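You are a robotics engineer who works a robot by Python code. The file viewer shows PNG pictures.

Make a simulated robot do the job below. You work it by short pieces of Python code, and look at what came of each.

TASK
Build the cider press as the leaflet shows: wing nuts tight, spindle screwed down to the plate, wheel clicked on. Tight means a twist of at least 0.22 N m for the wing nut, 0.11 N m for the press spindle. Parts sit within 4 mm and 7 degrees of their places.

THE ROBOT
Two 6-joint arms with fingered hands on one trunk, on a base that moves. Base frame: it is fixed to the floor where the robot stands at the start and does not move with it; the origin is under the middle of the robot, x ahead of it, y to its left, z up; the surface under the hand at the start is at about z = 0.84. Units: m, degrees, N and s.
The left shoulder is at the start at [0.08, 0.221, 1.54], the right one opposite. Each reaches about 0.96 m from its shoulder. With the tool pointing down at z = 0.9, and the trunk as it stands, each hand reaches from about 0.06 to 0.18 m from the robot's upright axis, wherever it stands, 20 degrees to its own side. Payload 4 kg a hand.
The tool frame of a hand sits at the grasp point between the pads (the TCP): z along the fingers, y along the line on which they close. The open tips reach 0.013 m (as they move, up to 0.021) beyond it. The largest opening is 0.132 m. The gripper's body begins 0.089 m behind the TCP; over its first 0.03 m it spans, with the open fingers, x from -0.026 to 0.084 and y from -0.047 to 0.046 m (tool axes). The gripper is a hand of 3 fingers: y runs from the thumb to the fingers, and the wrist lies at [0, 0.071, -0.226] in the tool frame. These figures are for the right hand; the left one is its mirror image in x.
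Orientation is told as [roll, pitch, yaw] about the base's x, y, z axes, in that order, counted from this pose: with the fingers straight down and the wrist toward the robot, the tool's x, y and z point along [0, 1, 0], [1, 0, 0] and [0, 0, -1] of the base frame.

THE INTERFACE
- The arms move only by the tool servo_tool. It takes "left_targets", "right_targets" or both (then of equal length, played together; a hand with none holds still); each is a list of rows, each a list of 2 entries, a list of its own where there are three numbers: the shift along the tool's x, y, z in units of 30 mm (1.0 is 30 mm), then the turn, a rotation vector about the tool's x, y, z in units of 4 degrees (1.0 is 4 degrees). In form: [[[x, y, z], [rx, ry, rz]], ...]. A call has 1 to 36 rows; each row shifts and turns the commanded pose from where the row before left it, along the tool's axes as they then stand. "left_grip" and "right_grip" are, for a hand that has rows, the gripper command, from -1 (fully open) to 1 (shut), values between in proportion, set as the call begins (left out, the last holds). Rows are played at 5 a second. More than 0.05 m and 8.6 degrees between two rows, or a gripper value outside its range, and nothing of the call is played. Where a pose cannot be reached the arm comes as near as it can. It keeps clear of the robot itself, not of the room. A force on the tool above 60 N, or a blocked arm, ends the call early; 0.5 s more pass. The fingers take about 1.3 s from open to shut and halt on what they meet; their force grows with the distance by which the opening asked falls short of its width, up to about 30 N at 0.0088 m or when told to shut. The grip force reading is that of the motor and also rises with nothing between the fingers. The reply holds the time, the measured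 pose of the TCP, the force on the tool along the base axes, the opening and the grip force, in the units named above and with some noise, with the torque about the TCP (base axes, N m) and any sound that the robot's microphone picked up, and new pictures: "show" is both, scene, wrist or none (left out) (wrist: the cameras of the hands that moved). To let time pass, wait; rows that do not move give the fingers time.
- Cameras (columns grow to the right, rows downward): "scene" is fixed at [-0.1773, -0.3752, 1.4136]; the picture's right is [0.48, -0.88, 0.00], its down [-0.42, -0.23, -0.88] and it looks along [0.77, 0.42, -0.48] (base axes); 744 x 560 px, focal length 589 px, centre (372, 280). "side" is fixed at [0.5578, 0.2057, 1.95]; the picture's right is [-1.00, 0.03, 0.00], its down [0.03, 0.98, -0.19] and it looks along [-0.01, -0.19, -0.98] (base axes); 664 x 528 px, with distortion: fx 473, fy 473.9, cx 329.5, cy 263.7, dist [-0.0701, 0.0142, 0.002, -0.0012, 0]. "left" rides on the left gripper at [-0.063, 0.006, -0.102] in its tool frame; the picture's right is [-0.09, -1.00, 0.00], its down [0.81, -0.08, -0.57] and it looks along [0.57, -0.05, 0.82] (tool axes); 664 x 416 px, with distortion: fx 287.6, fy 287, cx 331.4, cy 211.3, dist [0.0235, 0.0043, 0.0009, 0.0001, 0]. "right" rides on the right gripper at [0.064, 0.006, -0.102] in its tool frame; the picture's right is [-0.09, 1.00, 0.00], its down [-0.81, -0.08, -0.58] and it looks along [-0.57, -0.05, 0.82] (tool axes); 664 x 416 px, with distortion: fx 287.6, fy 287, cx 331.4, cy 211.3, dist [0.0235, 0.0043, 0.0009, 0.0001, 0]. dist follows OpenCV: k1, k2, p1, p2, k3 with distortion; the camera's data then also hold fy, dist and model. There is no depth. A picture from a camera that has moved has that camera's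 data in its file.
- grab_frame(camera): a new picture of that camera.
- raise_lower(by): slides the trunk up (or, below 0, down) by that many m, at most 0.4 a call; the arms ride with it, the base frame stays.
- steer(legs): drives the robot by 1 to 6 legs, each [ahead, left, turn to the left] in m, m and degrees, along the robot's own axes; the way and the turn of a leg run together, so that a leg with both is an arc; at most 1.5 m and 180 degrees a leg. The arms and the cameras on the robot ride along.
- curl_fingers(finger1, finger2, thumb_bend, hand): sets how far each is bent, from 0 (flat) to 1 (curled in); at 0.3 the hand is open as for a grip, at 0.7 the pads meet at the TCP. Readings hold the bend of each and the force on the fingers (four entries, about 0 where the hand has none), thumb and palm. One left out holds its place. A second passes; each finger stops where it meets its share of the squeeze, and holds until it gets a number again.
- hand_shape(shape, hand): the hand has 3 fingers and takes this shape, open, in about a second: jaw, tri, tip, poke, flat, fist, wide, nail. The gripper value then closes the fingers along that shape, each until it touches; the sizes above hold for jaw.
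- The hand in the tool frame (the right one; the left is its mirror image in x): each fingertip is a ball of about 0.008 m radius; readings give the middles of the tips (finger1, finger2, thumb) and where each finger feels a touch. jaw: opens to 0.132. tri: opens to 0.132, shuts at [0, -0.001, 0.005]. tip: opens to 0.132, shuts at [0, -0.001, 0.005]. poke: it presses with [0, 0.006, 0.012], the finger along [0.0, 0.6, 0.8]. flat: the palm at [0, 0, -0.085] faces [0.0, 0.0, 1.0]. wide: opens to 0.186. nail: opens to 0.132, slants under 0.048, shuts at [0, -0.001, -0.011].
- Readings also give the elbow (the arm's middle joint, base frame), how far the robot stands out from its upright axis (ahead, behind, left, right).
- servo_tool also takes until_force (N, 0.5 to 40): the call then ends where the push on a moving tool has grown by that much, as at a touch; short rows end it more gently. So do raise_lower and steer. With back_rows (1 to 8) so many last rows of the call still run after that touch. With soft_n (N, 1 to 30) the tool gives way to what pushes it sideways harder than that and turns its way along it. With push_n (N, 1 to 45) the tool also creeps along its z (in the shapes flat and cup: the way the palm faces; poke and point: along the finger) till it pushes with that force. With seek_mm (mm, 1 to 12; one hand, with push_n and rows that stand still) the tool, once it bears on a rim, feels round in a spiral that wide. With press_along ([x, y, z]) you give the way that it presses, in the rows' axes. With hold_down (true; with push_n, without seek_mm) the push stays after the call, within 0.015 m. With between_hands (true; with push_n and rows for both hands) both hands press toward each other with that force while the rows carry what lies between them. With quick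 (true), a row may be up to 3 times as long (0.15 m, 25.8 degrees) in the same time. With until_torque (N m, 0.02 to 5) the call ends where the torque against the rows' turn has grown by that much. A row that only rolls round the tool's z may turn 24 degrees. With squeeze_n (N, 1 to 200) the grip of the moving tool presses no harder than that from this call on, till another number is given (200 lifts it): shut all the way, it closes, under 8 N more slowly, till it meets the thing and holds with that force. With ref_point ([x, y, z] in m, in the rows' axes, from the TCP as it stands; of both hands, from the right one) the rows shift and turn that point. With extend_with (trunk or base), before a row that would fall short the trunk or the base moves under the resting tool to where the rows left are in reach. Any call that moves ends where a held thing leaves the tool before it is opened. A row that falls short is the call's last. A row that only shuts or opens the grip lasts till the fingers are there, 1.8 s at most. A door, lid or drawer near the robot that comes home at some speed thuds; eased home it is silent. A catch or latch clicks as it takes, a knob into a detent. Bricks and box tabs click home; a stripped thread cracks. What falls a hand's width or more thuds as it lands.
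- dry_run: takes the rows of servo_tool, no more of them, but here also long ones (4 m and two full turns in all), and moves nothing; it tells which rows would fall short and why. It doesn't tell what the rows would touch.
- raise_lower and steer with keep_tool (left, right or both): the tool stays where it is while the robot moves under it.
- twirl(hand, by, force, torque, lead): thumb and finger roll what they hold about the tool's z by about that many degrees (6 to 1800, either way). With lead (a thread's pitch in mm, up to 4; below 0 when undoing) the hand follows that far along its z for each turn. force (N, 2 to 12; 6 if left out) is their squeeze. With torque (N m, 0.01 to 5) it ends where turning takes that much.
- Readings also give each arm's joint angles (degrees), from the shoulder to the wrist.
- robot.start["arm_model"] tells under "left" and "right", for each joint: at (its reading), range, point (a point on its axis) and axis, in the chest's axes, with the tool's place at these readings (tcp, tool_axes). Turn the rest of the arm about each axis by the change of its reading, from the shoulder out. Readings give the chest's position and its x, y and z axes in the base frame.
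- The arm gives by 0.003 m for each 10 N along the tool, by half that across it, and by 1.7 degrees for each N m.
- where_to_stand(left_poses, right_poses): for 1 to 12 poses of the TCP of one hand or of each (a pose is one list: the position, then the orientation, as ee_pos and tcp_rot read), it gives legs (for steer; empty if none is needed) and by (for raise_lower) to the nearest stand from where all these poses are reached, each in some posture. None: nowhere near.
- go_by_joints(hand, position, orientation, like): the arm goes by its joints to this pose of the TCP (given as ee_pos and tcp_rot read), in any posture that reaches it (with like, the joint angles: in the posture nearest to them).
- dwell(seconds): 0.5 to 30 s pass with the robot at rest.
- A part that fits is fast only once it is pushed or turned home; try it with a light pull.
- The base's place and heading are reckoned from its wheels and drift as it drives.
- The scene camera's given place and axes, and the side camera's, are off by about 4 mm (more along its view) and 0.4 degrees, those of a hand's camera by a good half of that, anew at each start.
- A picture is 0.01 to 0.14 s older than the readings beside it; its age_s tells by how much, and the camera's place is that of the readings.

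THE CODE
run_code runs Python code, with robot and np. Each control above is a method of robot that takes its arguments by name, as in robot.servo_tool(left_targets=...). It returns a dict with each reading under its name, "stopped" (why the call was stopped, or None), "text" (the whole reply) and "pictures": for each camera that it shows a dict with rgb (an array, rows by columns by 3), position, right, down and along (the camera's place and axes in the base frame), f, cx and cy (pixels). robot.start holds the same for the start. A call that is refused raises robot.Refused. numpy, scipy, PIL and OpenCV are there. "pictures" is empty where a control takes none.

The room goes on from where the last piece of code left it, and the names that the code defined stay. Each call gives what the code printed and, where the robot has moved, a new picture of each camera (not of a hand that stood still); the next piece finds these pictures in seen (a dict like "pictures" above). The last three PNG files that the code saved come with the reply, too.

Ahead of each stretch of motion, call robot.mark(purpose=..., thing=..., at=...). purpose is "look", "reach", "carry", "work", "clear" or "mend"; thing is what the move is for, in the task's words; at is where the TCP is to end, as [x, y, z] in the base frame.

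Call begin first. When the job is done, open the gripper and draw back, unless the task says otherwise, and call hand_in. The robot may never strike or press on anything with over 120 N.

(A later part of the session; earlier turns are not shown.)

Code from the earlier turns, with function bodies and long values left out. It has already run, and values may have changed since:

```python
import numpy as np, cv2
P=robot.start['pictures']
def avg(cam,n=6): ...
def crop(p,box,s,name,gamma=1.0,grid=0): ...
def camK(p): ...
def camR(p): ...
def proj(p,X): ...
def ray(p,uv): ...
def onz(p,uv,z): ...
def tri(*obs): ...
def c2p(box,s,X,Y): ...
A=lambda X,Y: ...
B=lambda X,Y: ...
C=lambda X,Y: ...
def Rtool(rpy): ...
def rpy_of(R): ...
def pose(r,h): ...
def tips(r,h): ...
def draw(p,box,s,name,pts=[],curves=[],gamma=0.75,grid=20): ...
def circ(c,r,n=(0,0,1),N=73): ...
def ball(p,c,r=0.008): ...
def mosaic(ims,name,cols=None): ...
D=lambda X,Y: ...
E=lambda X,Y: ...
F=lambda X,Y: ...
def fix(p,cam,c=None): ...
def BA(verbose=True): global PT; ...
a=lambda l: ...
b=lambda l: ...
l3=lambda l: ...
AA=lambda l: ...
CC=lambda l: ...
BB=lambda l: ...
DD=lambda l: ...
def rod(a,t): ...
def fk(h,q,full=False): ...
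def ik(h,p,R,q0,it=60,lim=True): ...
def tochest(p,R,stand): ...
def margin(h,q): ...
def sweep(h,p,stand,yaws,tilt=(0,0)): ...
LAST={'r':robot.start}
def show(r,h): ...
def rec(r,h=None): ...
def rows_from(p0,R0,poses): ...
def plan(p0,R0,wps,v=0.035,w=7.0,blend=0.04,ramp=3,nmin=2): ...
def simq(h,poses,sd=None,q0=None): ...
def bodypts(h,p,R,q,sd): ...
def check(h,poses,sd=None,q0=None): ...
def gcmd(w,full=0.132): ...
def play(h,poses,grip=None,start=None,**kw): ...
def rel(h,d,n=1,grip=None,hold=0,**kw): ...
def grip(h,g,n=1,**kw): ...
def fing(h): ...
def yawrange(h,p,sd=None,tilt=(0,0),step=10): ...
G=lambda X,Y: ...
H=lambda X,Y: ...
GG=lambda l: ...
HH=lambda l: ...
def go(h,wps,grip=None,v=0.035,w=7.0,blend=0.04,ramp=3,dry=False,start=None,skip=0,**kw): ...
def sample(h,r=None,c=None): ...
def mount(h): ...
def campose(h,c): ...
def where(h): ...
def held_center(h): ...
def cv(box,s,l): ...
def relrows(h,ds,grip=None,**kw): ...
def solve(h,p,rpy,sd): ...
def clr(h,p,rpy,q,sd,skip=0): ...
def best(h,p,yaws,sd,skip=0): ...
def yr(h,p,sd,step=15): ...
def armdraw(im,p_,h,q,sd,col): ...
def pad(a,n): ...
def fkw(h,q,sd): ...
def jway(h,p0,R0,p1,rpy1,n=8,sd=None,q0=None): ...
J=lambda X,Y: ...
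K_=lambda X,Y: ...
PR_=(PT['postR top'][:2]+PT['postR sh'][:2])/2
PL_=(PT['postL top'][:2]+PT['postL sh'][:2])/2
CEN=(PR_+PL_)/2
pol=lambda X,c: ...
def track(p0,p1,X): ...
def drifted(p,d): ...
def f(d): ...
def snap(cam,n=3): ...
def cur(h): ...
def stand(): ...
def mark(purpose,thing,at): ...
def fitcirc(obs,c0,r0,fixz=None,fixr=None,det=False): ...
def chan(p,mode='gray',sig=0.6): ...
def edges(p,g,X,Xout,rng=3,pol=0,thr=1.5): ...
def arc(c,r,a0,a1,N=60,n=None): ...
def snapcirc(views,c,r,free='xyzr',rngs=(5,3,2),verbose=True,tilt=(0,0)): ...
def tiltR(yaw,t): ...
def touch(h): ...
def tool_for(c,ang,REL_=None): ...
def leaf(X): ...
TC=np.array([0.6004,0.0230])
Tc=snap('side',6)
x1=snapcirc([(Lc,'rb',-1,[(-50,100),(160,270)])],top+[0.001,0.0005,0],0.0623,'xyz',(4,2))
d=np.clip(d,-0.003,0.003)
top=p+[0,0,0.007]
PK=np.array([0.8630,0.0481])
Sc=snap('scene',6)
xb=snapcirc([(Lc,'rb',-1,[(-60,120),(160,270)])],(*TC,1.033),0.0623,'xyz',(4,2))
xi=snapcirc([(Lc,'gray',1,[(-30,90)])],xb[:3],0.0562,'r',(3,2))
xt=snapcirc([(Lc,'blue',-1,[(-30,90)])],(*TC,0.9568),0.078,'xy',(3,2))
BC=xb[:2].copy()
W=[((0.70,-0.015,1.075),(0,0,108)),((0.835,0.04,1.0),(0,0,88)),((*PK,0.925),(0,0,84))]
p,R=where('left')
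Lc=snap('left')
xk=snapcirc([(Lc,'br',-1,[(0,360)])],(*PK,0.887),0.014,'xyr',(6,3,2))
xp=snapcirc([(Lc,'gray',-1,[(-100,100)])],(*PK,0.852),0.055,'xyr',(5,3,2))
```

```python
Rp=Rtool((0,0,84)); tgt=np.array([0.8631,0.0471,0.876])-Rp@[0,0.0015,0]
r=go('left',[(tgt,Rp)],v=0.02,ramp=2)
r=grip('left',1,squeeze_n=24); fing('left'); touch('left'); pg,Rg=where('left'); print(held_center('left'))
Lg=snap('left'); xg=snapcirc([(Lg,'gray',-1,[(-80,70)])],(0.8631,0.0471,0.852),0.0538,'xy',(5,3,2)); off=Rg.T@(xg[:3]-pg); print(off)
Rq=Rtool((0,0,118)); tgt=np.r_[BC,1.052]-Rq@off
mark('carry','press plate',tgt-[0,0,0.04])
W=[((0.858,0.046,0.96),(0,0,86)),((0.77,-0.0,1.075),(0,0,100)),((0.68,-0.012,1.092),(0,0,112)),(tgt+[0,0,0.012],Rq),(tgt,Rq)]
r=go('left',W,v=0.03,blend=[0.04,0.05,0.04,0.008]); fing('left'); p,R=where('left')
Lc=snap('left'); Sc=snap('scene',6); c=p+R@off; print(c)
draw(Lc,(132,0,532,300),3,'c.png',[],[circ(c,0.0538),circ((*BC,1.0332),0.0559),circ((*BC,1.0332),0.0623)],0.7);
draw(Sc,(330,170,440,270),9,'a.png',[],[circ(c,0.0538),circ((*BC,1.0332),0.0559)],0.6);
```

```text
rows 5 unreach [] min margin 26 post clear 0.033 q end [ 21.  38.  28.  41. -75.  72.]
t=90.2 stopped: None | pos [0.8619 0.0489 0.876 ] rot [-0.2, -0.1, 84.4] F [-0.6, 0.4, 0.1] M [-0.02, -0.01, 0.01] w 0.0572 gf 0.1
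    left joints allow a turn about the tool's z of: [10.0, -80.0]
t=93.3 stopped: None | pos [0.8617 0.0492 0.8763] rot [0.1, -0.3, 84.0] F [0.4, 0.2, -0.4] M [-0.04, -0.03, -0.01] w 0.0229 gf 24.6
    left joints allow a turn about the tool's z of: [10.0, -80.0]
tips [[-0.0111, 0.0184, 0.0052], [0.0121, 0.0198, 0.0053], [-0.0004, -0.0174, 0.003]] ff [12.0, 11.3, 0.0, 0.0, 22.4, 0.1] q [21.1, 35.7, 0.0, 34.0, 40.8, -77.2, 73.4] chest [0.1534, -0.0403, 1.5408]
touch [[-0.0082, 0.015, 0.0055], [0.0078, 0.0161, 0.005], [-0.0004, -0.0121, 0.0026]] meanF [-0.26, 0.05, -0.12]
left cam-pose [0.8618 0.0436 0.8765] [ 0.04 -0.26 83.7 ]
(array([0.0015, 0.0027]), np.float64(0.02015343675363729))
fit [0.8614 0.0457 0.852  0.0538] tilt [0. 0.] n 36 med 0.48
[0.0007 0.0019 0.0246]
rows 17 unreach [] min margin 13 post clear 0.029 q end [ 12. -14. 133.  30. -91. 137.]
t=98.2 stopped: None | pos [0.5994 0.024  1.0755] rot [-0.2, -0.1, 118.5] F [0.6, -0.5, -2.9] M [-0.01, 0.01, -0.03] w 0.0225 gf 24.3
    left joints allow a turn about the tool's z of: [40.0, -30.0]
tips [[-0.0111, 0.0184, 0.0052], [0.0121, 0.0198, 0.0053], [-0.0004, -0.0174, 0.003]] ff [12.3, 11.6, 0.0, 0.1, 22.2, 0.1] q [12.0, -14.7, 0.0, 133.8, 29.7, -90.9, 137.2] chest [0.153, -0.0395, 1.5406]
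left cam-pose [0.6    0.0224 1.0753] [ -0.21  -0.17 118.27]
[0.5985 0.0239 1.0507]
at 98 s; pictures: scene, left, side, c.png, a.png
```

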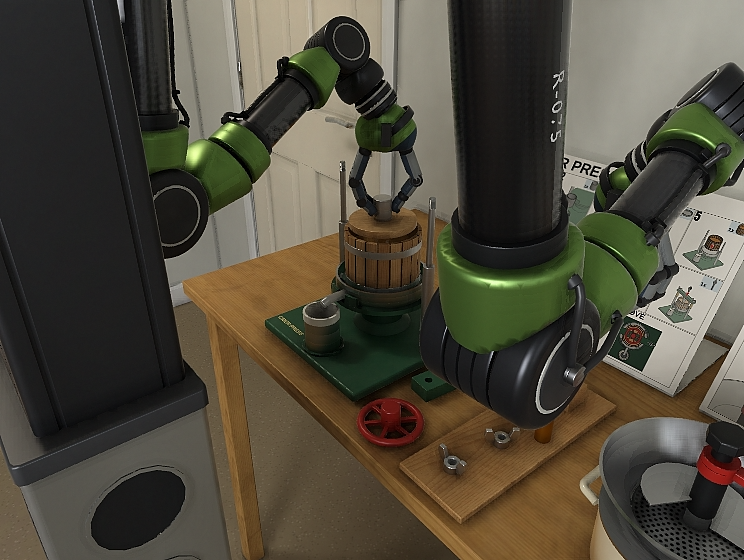

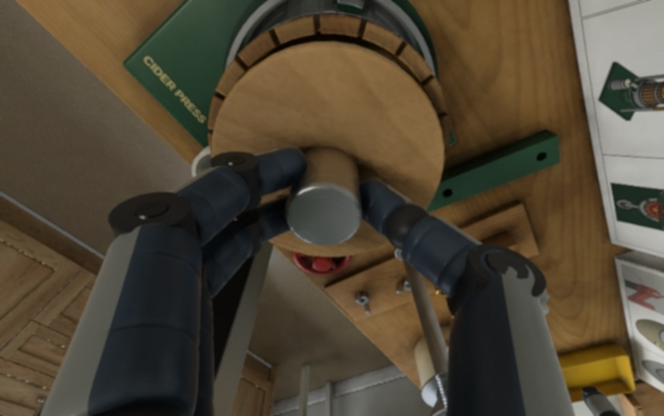

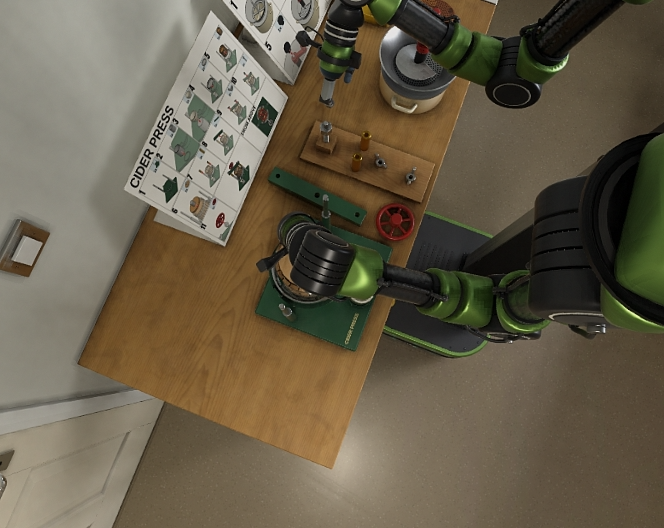

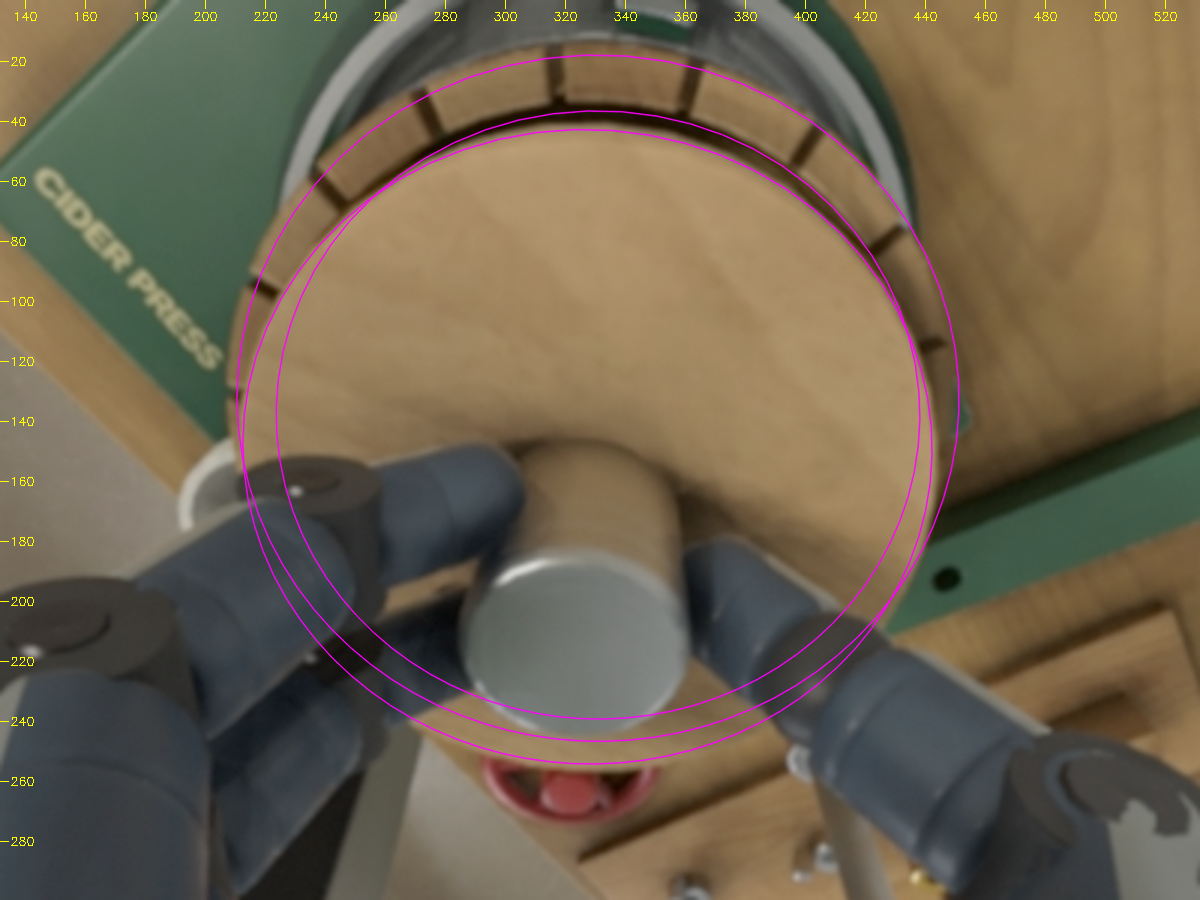

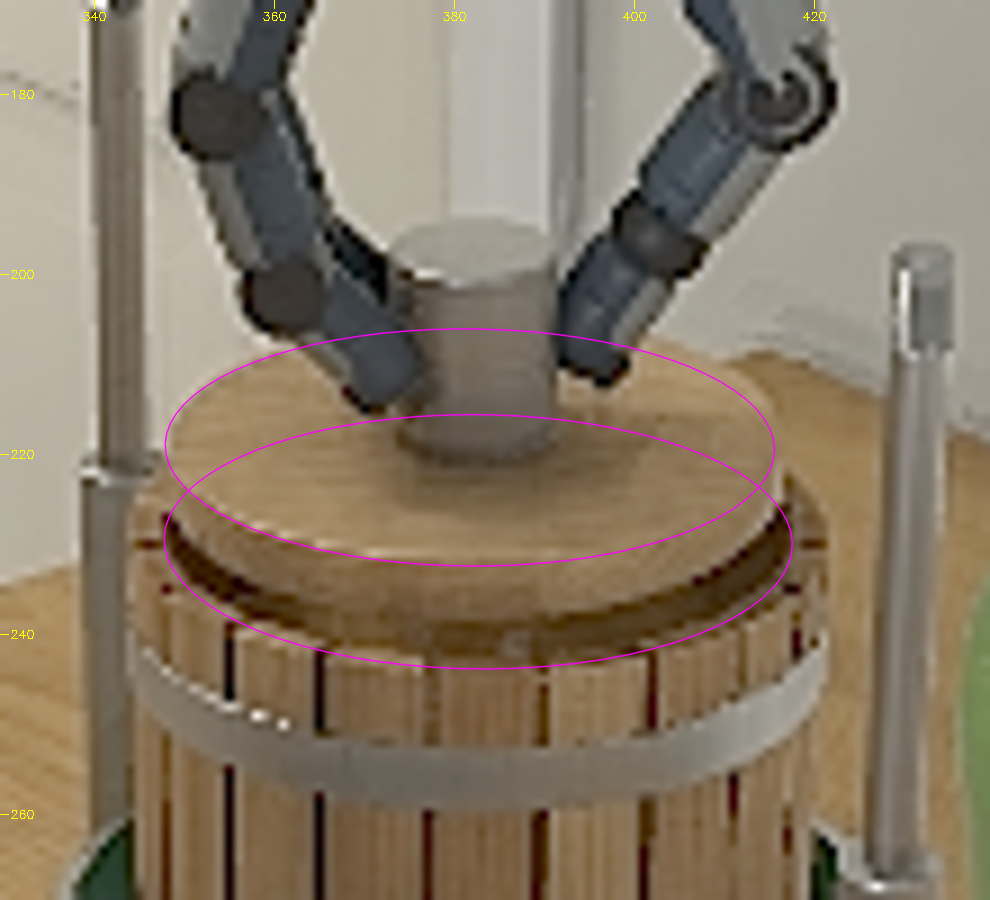

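```python
xp=snapcirc([(Lc,'gray',-1,[(-50,95)]),(Lc,'rb',-1,[(255,280)])],c+[0.001,0.0005,0.0005],0.0538,'xyz',(4,2,1.5))
xp2=snapcirc([(Lc,'gray',-1,[(-50,95)]),(Lc,'rb',-1,[(255,280)])],(*xp[:2],c[2]),0.0538,'xy',(3,2))
xb=snapcirc([(Lc,'rb',-1,[(-35,120)])],(*(BC+[0.001,0.001]),1.0332),0.0623,'xy',(4,2))
xi=snapcirc([(Lc,'gray',1,[(-10,60)])],xb[:3],0.0559,'xy',(2,1.5))
xb3=snapcirc([(Lc,'rb',-1,[(-35,120)])],xb[:3],0.0623,'xyz',(3,2))
draw(Lc,(132,0,532,300),3,'c.png',[],[circ(xp[:3],0.0538),circ(xb[:3],0.0559),circ(xb[:3],0.0623)],0.7);
print(xb[:2]-xp[:2], xb[:2]-xp2[:2])
```

```text
fit [0.5989 0.0241 1.0504 0.0538] tilt [0. 0.] n 34 med 0.42
fit [0.5989 0.0241 1.0507 0.0538] tilt [0. 0.] n 35 med 0.51
fit [0.5986 0.0236 1.0332 0.0623] tilt [0. 0.] n 35 med 0.27
fit [0.5986 0.0233 1.0332 0.0559] tilt [0. 0.] n 15 med 0.04
fit [0.5986 0.0235 1.0337 0.0623] tilt [0. 0.] n 35 med 0.29
[-0.0003 -0.0005] [-0.0003 -0.0005]
at 98 s; pictures: c.png
```

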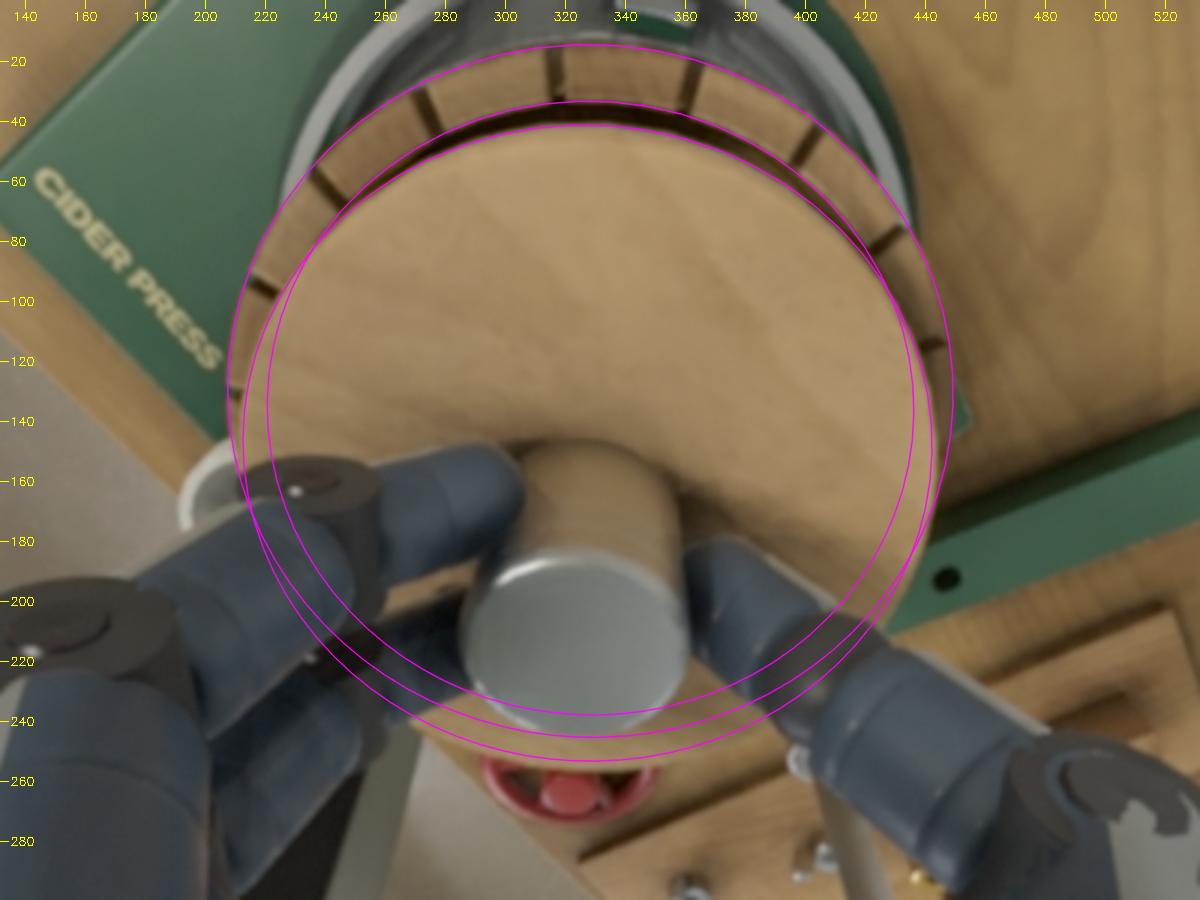

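```python
r=relrows('left',[(-0.0003,-0.0005,-0.004)]+[(0,0,-0.005)]*9,until_force=5); fing('left'); p,R=where('left'); print(p+R@off)
Lc=snap('left'); Sc=snap('scene',6); crop(Sc,(330,170,440,270),9,'a.png',0.6)
```

```text
t=100.7 stopped: stopped in row 10 (left hand): the force on the tool changed by as much as was asked; the commanded pose now lies on the row's line, as far along as the tool got | pos [0.5988 0.0227 1.0382] rot [-0.1, -0.2, 118.5] F [0.2, -0.3, -0.2] M [-0.03, 0.07, 0.01] w 0.023 gf 24.5
    left joints allow a turn about the tool's z of: [40.0, -30.0] / stopped in row 10 (left hand): the force on the tool changed by as much as was asked; the commanded pose now lies on the row's line, as far along as the tool got
tips [[-0.0125, 0.0189, 0.0038], [0.0122, 0.0189, 0.0046], [-0.0004, -0.0174, 0.003]] ff [13.1, 13.0, 0.0, 0.1, 23.7, 0.0] q [11.8, -16.8, 0.0, 129.1, 29.7, -85.0, 134.0] chest [0.1532, -0.0395, 1.5406]
left cam-pose [0.6    0.0205 1.0384] [ -0.12  -0.16 118.29]
[0.5985 0.0219 1.0138]
at 101 s; pictures: scene, left, side, a.png
```

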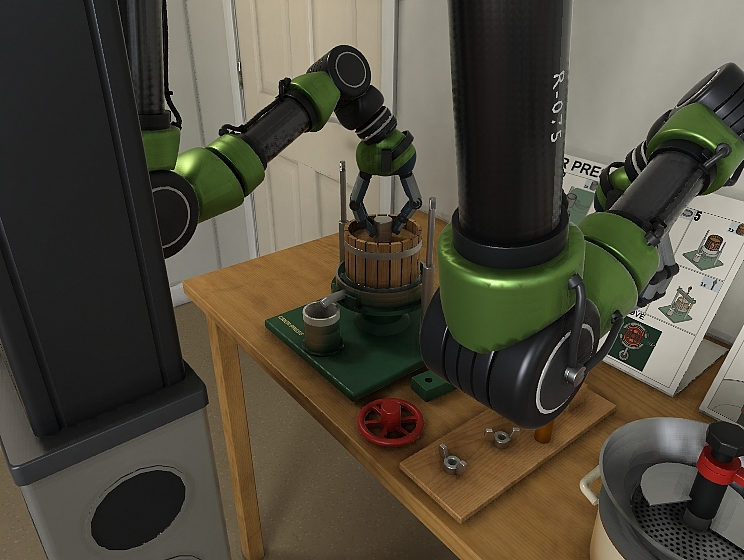

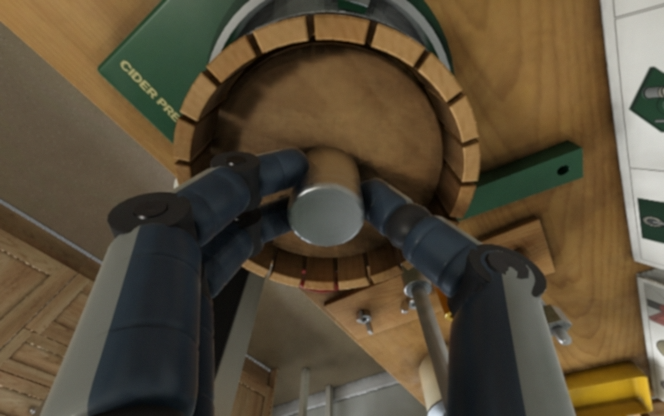

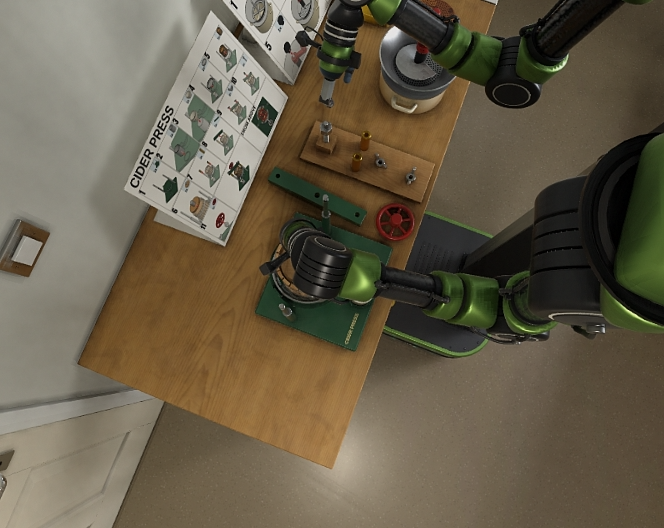

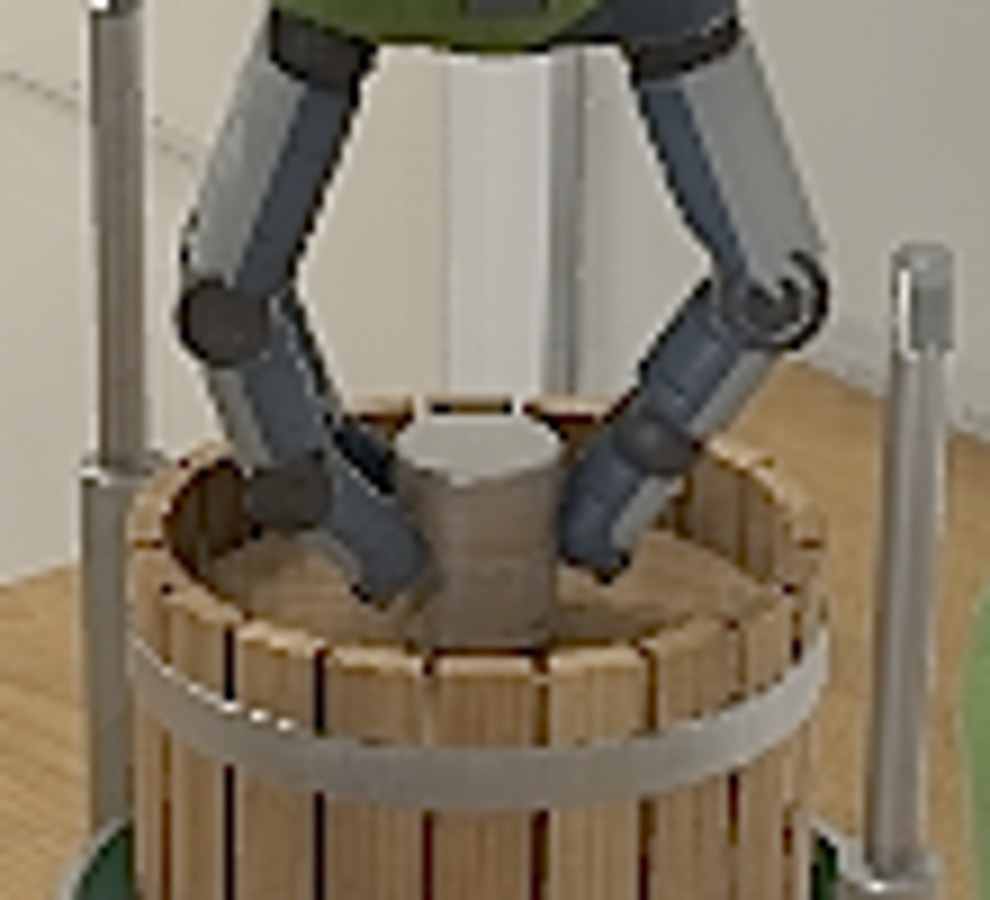

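```python
sd=stand(); print(sd, LAST['r']['trunk travel left (down, up)'])
def yr2(h,p,sd,lo=-190,hi=200,step=10):
    o=[]
    for y in range(lo,hi,step):
        q,ok=solve(h,p,(0,0,y),sd); m=1 if h=='left' else -1
        if ok and q[4]<0 and abs(q[5]-m*(y-sd[2]))<100: o.append('%d:%d'%(y,margin(h,q)))
    return ' '.join(o)
for s2 in [sd,(sd[0],sd[1],sd[2],1.585),(sd[0]-0.11,sd[1]+0.0,sd[2],1.585)]:
    print(np.round(s2,3))
    for n,p_ in [('postR hi',(*PR_,1.195)),('postL hi',(*PL_,1.195)),('postR',(*PR_,1.125)),('postL',(*PL_,1.125)),('mid hi',(*CEN,1.2)),('mid',(*CEN,1.135)),('bar',(0.579,-0.169,0.858))]: print('  ',n,yr2('right',p_,s2))
def lookpose(cam,target,h='left'):
    t,M=mount(h); al=np.array(target)-cam; al/=np.linalg.norm(al); rt=np.cross(al,[0,0,1]); rt/=np.linalg.norm(rt); dn=np.cross(al,rt)
    out=[]
    for sg in (1,-1):
        Rc=np.array([sg*rt,sg*dn,al]); R=Rc.T@M; out.append((np.array(cam)-R@t,R))
    return out
for cam in [(0.62,0.40,1.24),(0.55,0.38,1.24),(0.66,0.38,1.22)]:
    p_,R_=lookpose(np.array(cam),(0.60,0.04,1.09))[1]; q,ok=ik('left',*tochest(p_,R_,sd),[60,10,100,30,-60,100],100); print(cam,p_,rpy_of(R_).round(0),q.round(0),ok)
```

```text
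(np.float64(0.1537123025825239), np.float64(-0.04011606031486774), -22.960244004743313, np.float64(1.5406)) [-0.793, 0.047]
[  0.154  -0.04  -22.96    1.541]
   postR hi -140:3 -130:11 -120:11 -110:8 -100:4 -90:0 140:0 150:4 160:8 170:11 180:11 190:3
   postL hi -130:3 -120:12 -110:22 -100:24 -90:21 -80:17 -70:12 -60:8 -50:3 120:0 130:5 140:10 150:14 160:18 170:22 180:26 190:18
   postR -140:6 -130:15 -120:21 -110:18 -100:13 -90:8 -80:3 130:3 140:8 150:13 160:17 170:21 180:15 190:6
   postL -130:4 -120:15 -110:25 -100:33 -90:29 -80:24 -70:20 -60:15 -50:10 -40:6 -30:2 100:0 110:4 120:8 130:12 140:17 150:21 160:26 170:30 180:31 190:21
   mid hi -130:6 -120:14 -110:16 -100:13 -90:9 -80:5 -70:0 140:2 150:7 160:11 170:14 180:17 190:10
   mid -130:8 -120:18 -110:24 -100:21 -90:16 -80:12 -70:7 -60:1 130:4 140:9 150:14 160:18 170:23 180:22 190:13
   bar -160:3 -150:20 -140:34 -130:47 -120:54 -110:47 -100:41 -90:35 -80:29 -70:24 -60:19 -50:15 -40:12 -30:9 -20:7 -10:5 0:4 10:4 20:4 30:4 40:5 50:7 60:10 70:13 80:17 90:21 100:26 110:31 120:37 130:43 140:50 150:54 160:43 170:29 180:14
[  0.154  -0.04  -22.96    1.585]
   postR hi -140:5 -130:13 -120:18 -110:14 -100:10 -90:5 -80:0 130:0 140:5 150:10 160:14 170:18 180:13 190:5
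   postL hi -130:4 -120:14 -110:24 -100:30 -90:26 -80:21 -70:17 -60:12 -50:7 -40:3 110:1 120:5 130:9 140:14 150:19 160:23 170:27 180:29 190:20
   postR -140:7 -130:17 -120:26 -110:24 -100:19 -90:14 -80:8 -70:3 120:3 130:8 140:14 150:19 160:24 170:26 180:17 190:7
   postL -130:5 -120:17 -110:28 -100:38 -90:34 -80:29 -70:25 -60:20 -50:16 -40:12 -30:9 -20:9 100:8 110:10 120:13 130:17 140:22 150:26 160:31 170:36 180:34 190:23
   mid hi -130:8 -120:17 -110:22 -100:18 -90:14 -80:9 -70:4 130:2 140:7 150:12 160:16 170:20 180:21 190:12
   mid -130:10 -120:20 -110:29 -100:26 -90:22 -80:17 -70:11 -60:6 -50:1 120:3 130:9 140:14 150:19 160:24 170:28 180:25 190:15
   bar -160:5 -150:24 -140:40 -130:53 -120:60 -110:54 -100:48 -90:42 -80:37 -70:32 -60:28 -50:25 -40:23 -30:22 -20:17 50:20 60:22 70:23 80:26 90:29 100:33 110:38 120:44 130:50 140:56 150:60 160:49 170:34 180:18
[  0.044  -0.04  -22.96    1.585]
   postR hi -150:1 -140:10 -130:19 -120:23 -110:19 -100:15 -90:10 -80:5 -70:0 110:0 120:5 130:10 140:15 150:19 160:23 170:20 180:11 190:1
   postL hi -140:0 -130:12 -120:24 -110:36 -100:35 -90:26 150:18 160:31 170:38 180:30 190:19
   postR -150:2 -140:13 -130:23 -120:32 -110:28 -100:23 -90:18 -80:13 -70:7 -60:2 100:2 110:7 120:12 130:18 140:23 150:28 160:32 170:23 180:13 190:3
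   postL -140:2 -130:16 -120:29 -110:25 170:18 180:29 190:23
   mid hi -140:5 -130:15 -120:24 -110:29 -100:25 -90:21 -80:17 -70:12 -60:7 -50:3 100:1 110:5 120:10 130:14 140:19 150:23 160:28 170:29 180:19 190:9
   mid -140:6 -130:17 -120:28 -110:37 -100:33 -90:28 -80:24 -70:19 -60:15 -50:11 -40:9 90:8 100:10 110:13 120:17 130:22 140:26 150:31 160:35 170:33 180:22 190:11
   bar -160:14 -150:33 -140:30 -130:24 150:23 160:29 170:33 180:17
(0.62, 0.4, 1.24) [0.6145 0.2921 1.1878] [ 32.   3. 172.] [  73.    9.  123.   59. -113.  168.] True
(0.55, 0.38, 1.24) [0.5661 0.2741 1.1859] [  31.    3. -176.] [  79.   -1.  135.   56. -111.  171.] True
(0.66, 0.38, 1.22) [0.6414 0.2719 1.1715] [ 34.   3. 166.] [  67.   10.  117.   59. -112.  165.] True
at 101 s; pictures: none, as the robot has not moved
```

```python
mark('clear','press plate',(0.6,0.021,1.083))
r=grip('left',gcmd(0.052,0.186))
r=rec(robot.raise_lower(by=0.044),'left'); print(stand(),r['trunk travel left (down, up)'])
pl,Rl=where('left'); pr,Rr_=where('right')
def camat(h,p,R):
    t,M=mount(h); c=dict(P[h]); c['position']=p+R@t; c['right'],c['down'],c['along']=M@R.T; return c
for p_,rpy in (((0.625,0.29,1.19),(28,3,163)),((0.62,0.29,1.19),(26,5,158))):
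    q,ok=ik('left',*tochest(p_,Rtool(rpy),stand()),[60,10,100,30,-60,100],100); c=camat('left',np.array(p_),Rtool(rpy))
    print(q.round(0),ok,c['position'],proj(c,[(*PL_,1.118),(*PL_,1.19),(*PR_,1.118),(*PR_,1.19),(*CEN,1.05),(*CEN,1.19),(*PL_,1.01)]).round(0).tolist())
SL1=PT['sl1'][:2]; SL2=PT['sl2'][:2]
PLs=plan(pl,Rl,[((0.585,0.03,1.135),(0,0,124)),((0.555,0.13,1.17),(8,2,138)),((0.62,0.29,1.19),(26,5,158))],blend=0.05); check('left',PLs)
print(min(min(np.linalg.norm(np.r_[(p_+R_@[0,s_,z_])[:2]-PL_,max(0,(p_+R_@[0,s_,z_])[2]-1.118)])-0.03 for s_,z_ in ((-0.06,0),(0.06,0))) for p_,R_ in PLs))
PRs=plan(pr,Rr_,[((0.485,-0.25,1.01),(0,0,-143)),((*SL1,0.955),(0,0,-148))],blend=0.04); check('right',PRs)
```

```text
t=101.8 stopped: None | pos [0.5986 0.0227 1.0384] rot [-0.2, -0.1, 118.5] F [-0.3, -0.1, 0.2] M [-0.01, 0.0, 0.01] w 0.0518 gf 0.0
    left joints allow a turn about the tool's z of: [40.0, -30.0]
t=103.1 stopped: None | pos [0.5991 0.0228 1.0806] rot [-0.2, -0.1, 118.5] F [-0.1, 0.3, -0.9] M [0.0, 0.03, -0.03] w 0.0522 gf 0.0
(np.float64(0.1534118174745723), np.float64(-0.04021459305003362), -22.960244004743313, np.float64(1.5815)) [-0.837, 0.003]
left cam-pose [0.6011 0.021  1.0821] [ -0.17  -0.19 118.26]
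right cam-pose [ 0.5275 -0.3345  1.1003] [  -0.32    0.33 -115.01]
[  69.    8.  118.   56. -113.  156.] True [0.6461 0.3918 1.2499] [[381.0, 213.0], [388.0, 283.0], [339.0, 269.0], [340.0, 314.0], [353.0, 203.0], [358.0, 302.0], [373.0, 132.0]]
[  69.    8.  118.   58. -115.  152.] True [0.6469 0.3885 1.2531] [[397.0, 213.0], [410.0, 284.0], [359.0, 274.0], [364.0, 320.0], [368.0, 207.0], [381.0, 307.0], [383.0, 134.0]]
rows 13 unreach [] min margin 0 post clear 0.070 q end [  69.    8.  118.   58. -115.  152.]
0.03399836708679348
rows 9 unreach [] min margin 10 post clear 0.131 q end [-22. -15. 106.  24. -59. 141.]
at 103 s; pictures: scene, right, left, side
```

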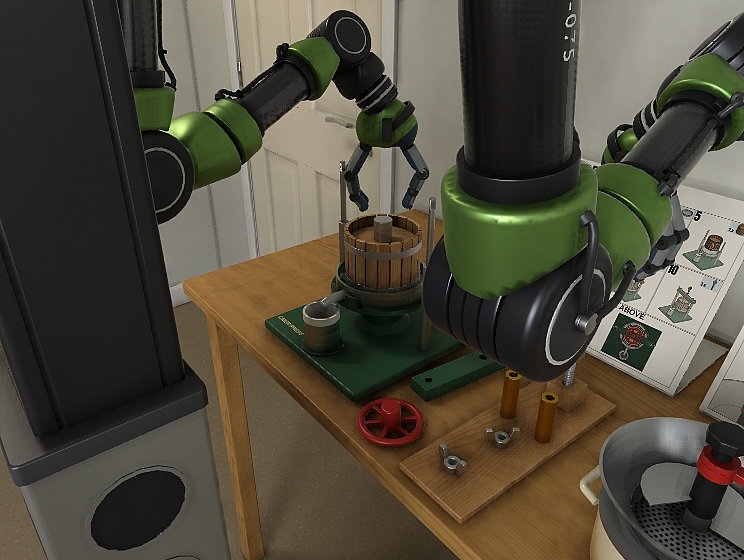

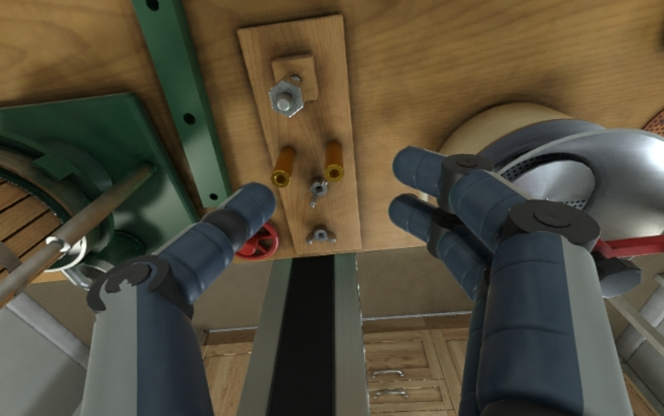

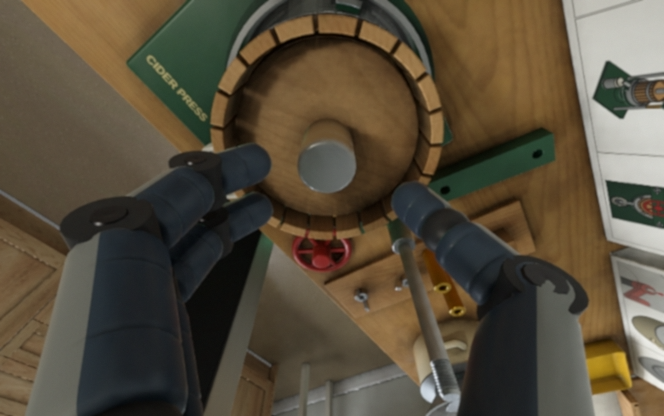

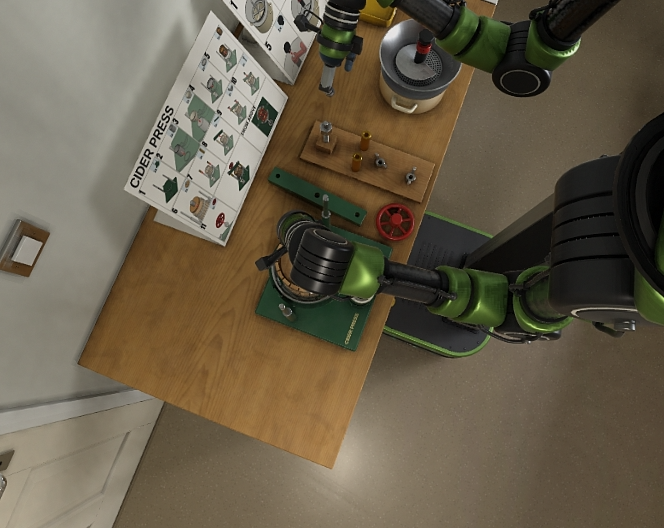

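```python
PLs=plan(pl,Rl,[((0.585,0.03,1.135),(0,0,124)),((0.555,0.13,1.17),(6,1,140)),((0.625,0.29,1.175),(20,2,163))],blend=0.05); check('left',PLs)
n=max(len(PLs),len(PRs)); kw=dict(left_targets=rows_from(pl,Rl,pad(PLs,n)),right_targets=rows_from(pr,Rr_,pad(PRs,n)))
t=robot.dry_run(**kw)['text']; print(t); assert t.startswith('every')
mark('reach','sleeve',(*SL1,0.908))
r=rec(robot.servo_tool(**kw,left_grip=gcmd(0.10,0.186),right_grip=gcmd(0.042)),'left'); show(r,'right'); fing('right'); where('left'); p,R=where('right')
Rc=snap('right'); Lp=snap('left',6)
xs=snapcirc([(Rc,'gray',0,[(0,360)])],(*SL1,0.9185),0.0105,'xyr',(4,2))
draw(Rc,(232,60,452,240),5,'a.png',[],[circ(xs[:3],xs[3])]);
draw(Lp,(250,130,450,380),4,'b.png',[(*PL_,1.1175),(*PR_,1.1175),(*PL_,1.01),(*PR_,1.01)],[]);
```

```text
rows 13 unreach [] min margin 3 post clear 0.070 q end [  67.    5.  122.   49. -110.  151.]
every row is in reach
left fingertips at the last pose, as now bent (base frame): [[0.593, 0.312, 1.164], [0.586, 0.29, 1.172], [0.656, 0.281, 1.172]]
right fingertips at the last pose, as now bent (base frame): [[0.461, -0.266, 0.95], [0.449, -0.245, 0.949], [0.511, -0.22, 0.951]]
t=106.6 stopped: None | pos [0.6235 0.293  1.1733] rot [20.2, 2.2, 163.2] F [0.3, -0.2, 0.2] M [0.02, 0.0, -0.03] w 0.0999 gf 0.1
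    left joints allow a turn about the tool's z of: [10.0, -30.0] / right joints allow a turn about the tool's z of: [20.0, -90.0]
t=106.6 stopped: None | pos [ 0.4816 -0.2377  0.9545] rot [0.0, 0.2, -147.5] F [-0.2, 1.2, 1.1] M [-0.04, -0.01, 0.02] w 0.0421 gf 0.0
    left joints allow a turn about the tool's z of: [10.0, -30.0] / right joints allow a turn about the tool's z of: [20.0, -90.0]
tips [[0.0118, 0.029, 0.005], [-0.0114, 0.0292, 0.0055], [-0.0001, -0.03, 0.0039]] ff [0.0, 0.1, 0.0, 0.0, 0.0, 0.0] q [-22.0, -15.2, 0.0, 106.6, 24.5, -58.5, 140.1] chest [0.1525, -0.0367, 1.5823]
left cam-pose [0.6244 0.2902 1.173 ] [ 20.23   2.24 162.87]
right cam-pose [ 0.4813 -0.2397  0.955 ] [  -0.07    0.18 -147.67]
fit [ 0.4799 -0.2405  0.9185  0.0107] tilt [0. 0.] n 88 med 0.23
at 107 s; pictures: scene, right, left, side, a.png, b.png
```

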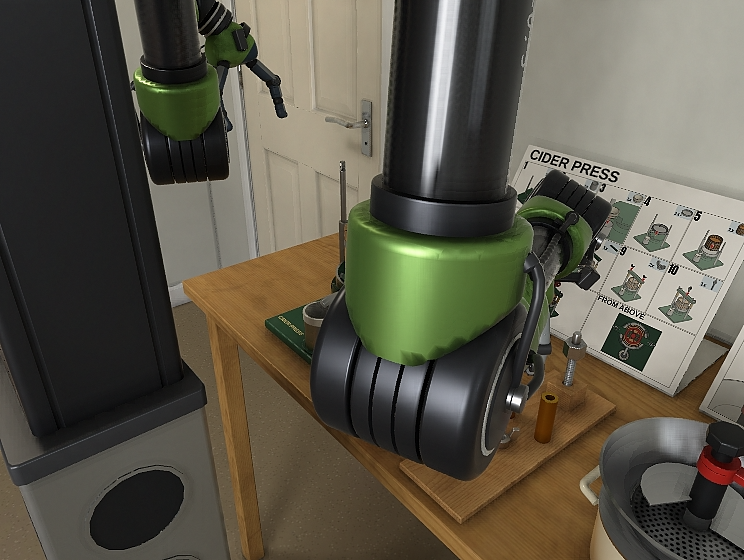

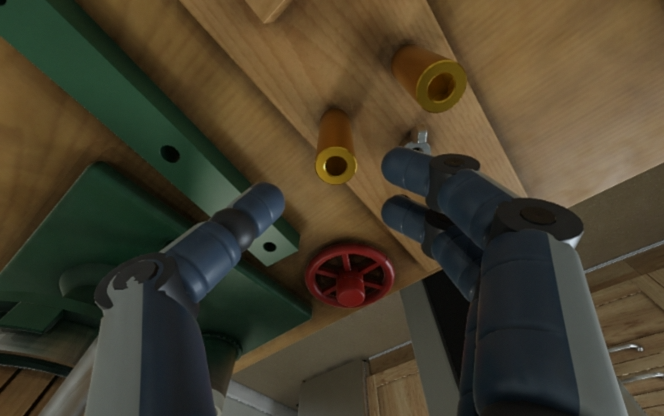

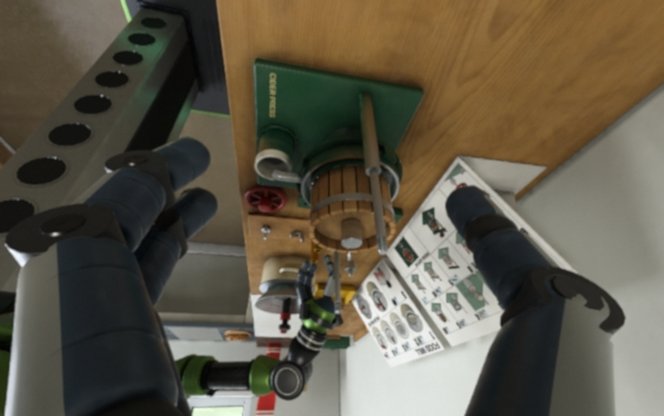

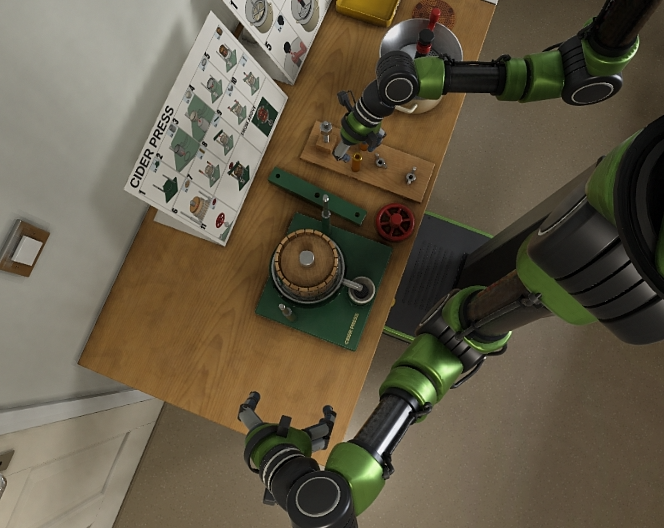

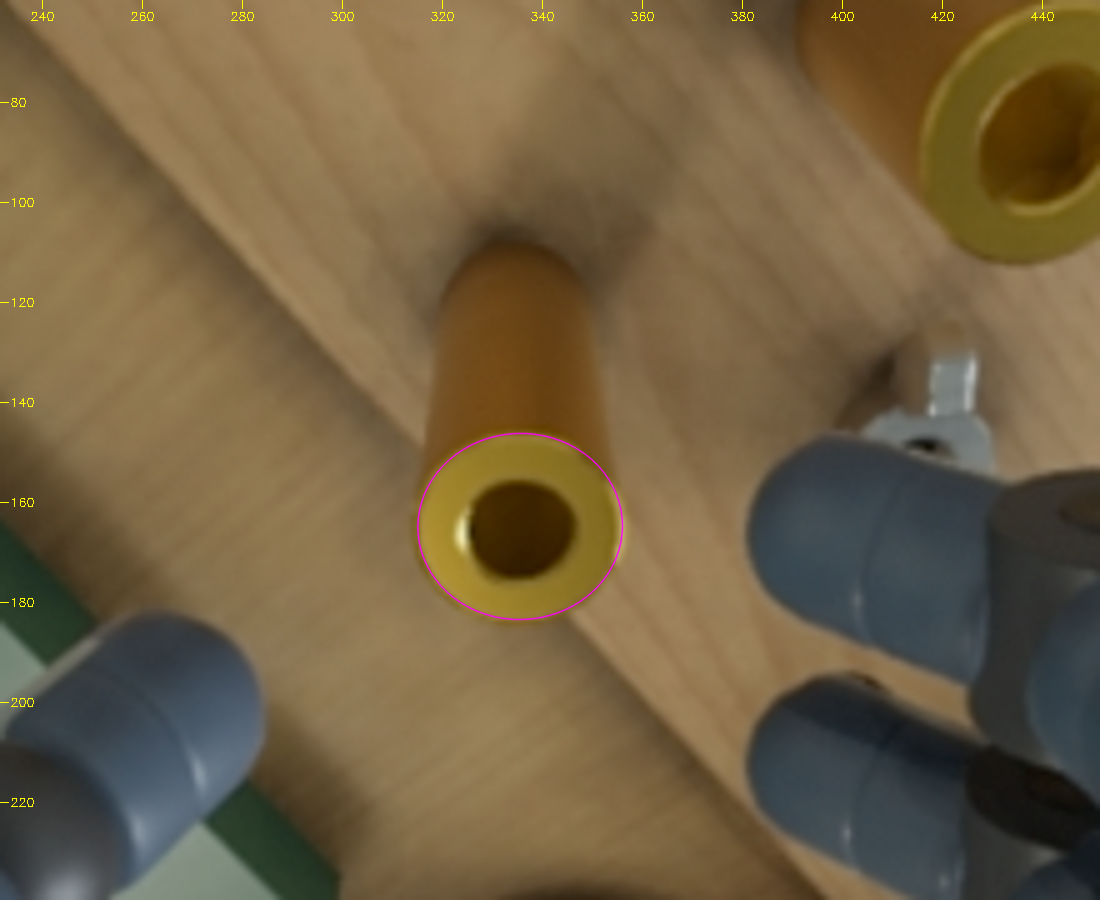

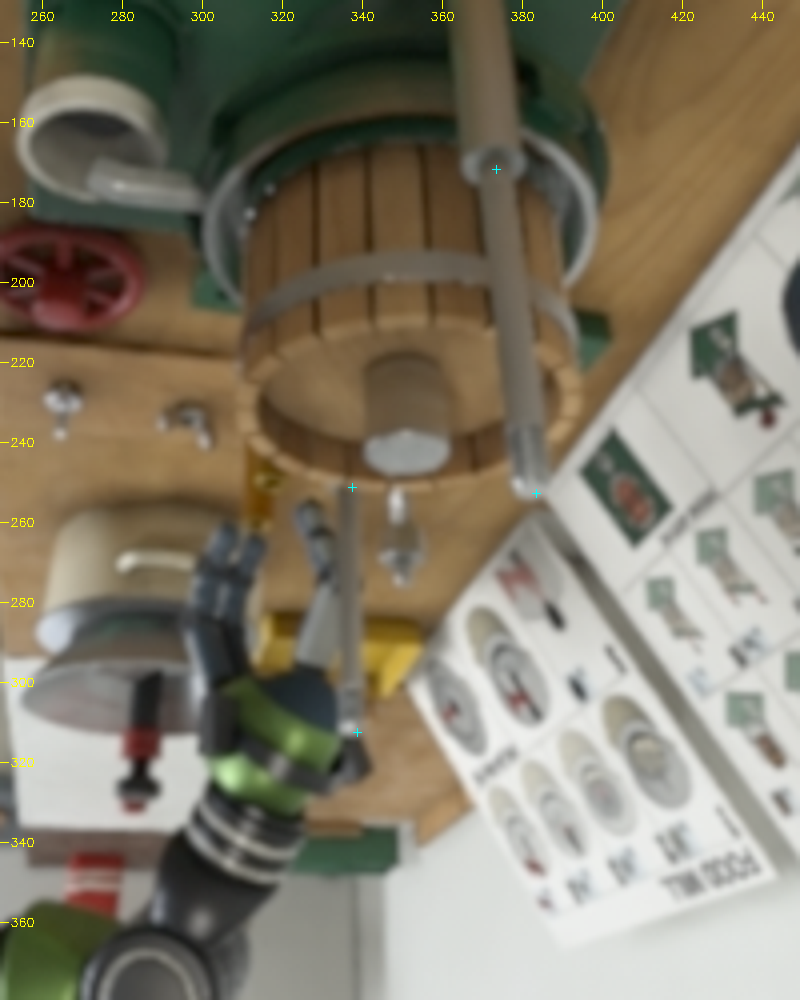

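```python
Rp=Rtool((0,0,-148)); tgt=np.r_[xs[:2]+[0.0005,0.0002],0.908]-Rp@[0,0.0022,0]
r=go('right',[(tgt,Rp)],v=0.02,ramp=2); where('right')
Ra=snap('right'); xa=snapcirc([(Ra,'gray',0,[(0,360)])],xs[:3],0.0107,'xyz',(5,3,2))
r=grip('right',1,squeeze_n=18); fing('right'); touch('right'); pg,Rg=where('right'); print(held_center('right'))
Rg_=snap('right'); xg=snapcirc([(Rg_,'gray',0,[(0,360)])],xa[:3],0.0107,'xyz',(5,3,2)); off=Rg.T@(xg[:3]-pg); print(off)
i1=draw(Ra,(262,110,402,260),4,'a.png',[],[circ(xa[:3],0.0107),circ(xa[:3]-[0,0,0.0705],0.0107)]);
i2=draw(Rg_,(262,110,402,260),4,'a.png',[],[circ(xg[:3],0.0107),circ(xg[:3]-[0,0,0.0705],0.0107)]); mosaic([i1,i2],'a.png')
```

```text
rows 5 unreach [] min margin 33 post clear 0.130 q end [-22. -13.  97.  27. -52. 136.]
t=108.1 stopped: None | pos [ 0.4837 -0.2387  0.9083] rot [0.4, -0.1, -148.0] F [0.6, -0.1, -0.3] M [0.02, -0.03, 0.04] w 0.0421 gf 0.1
    right joints allow a turn about the tool's z of: [20.0, -110.0]
right cam-pose [ 0.484  -0.2389  0.908 ] [   0.21   -0.15 -148.32]
fit [ 0.4809 -0.2403  0.9202  0.0107] tilt [0. 0.] n 84 med 0.43
t=110.1 stopped: None | pos [ 0.4838 -0.2386  0.9081] rot [0.4, -0.1, -148.0] F [-0.2, -0.2, -1.0] M [0.02, 0.05, 0.03] w 0.0132 gf 12.4
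    right joints allow a turn about the tool's z of: [20.0, -110.0]
tips [[0.0119, 0.0124, 0.0046], [-0.0124, 0.0176, 0.0048], [-0.0006, -0.0142, 0.0035]] ff [4.4, 7.6, 0.0, 0.1, 10.5, 0.0] q [-22.5, -13.7, 0.0, 97.5, 25.7, -51.2, 137.3] chest [0.1524, -0.0369, 1.5822]
touch [[0.0076, 0.0084, 0.0048], [-0.0093, 0.0116, 0.0053], [-0.0017, -0.008, 0.0032]] meanF [-0.25, -0.17, 0.31]
right cam-pose [ 0.484  -0.2391  0.9077] [   0.26   -0.15 -148.31]
(array([-0.0028,  0.0031]), np.float64(0.017411894775501112))
fit [ 0.4806 -0.2398  0.9205  0.0107] tilt [0. 0.] n 82 med 0.29
[-0.0011  0.0033 -0.0128]
at 110 s; pictures: scene, right, side, a.png
```

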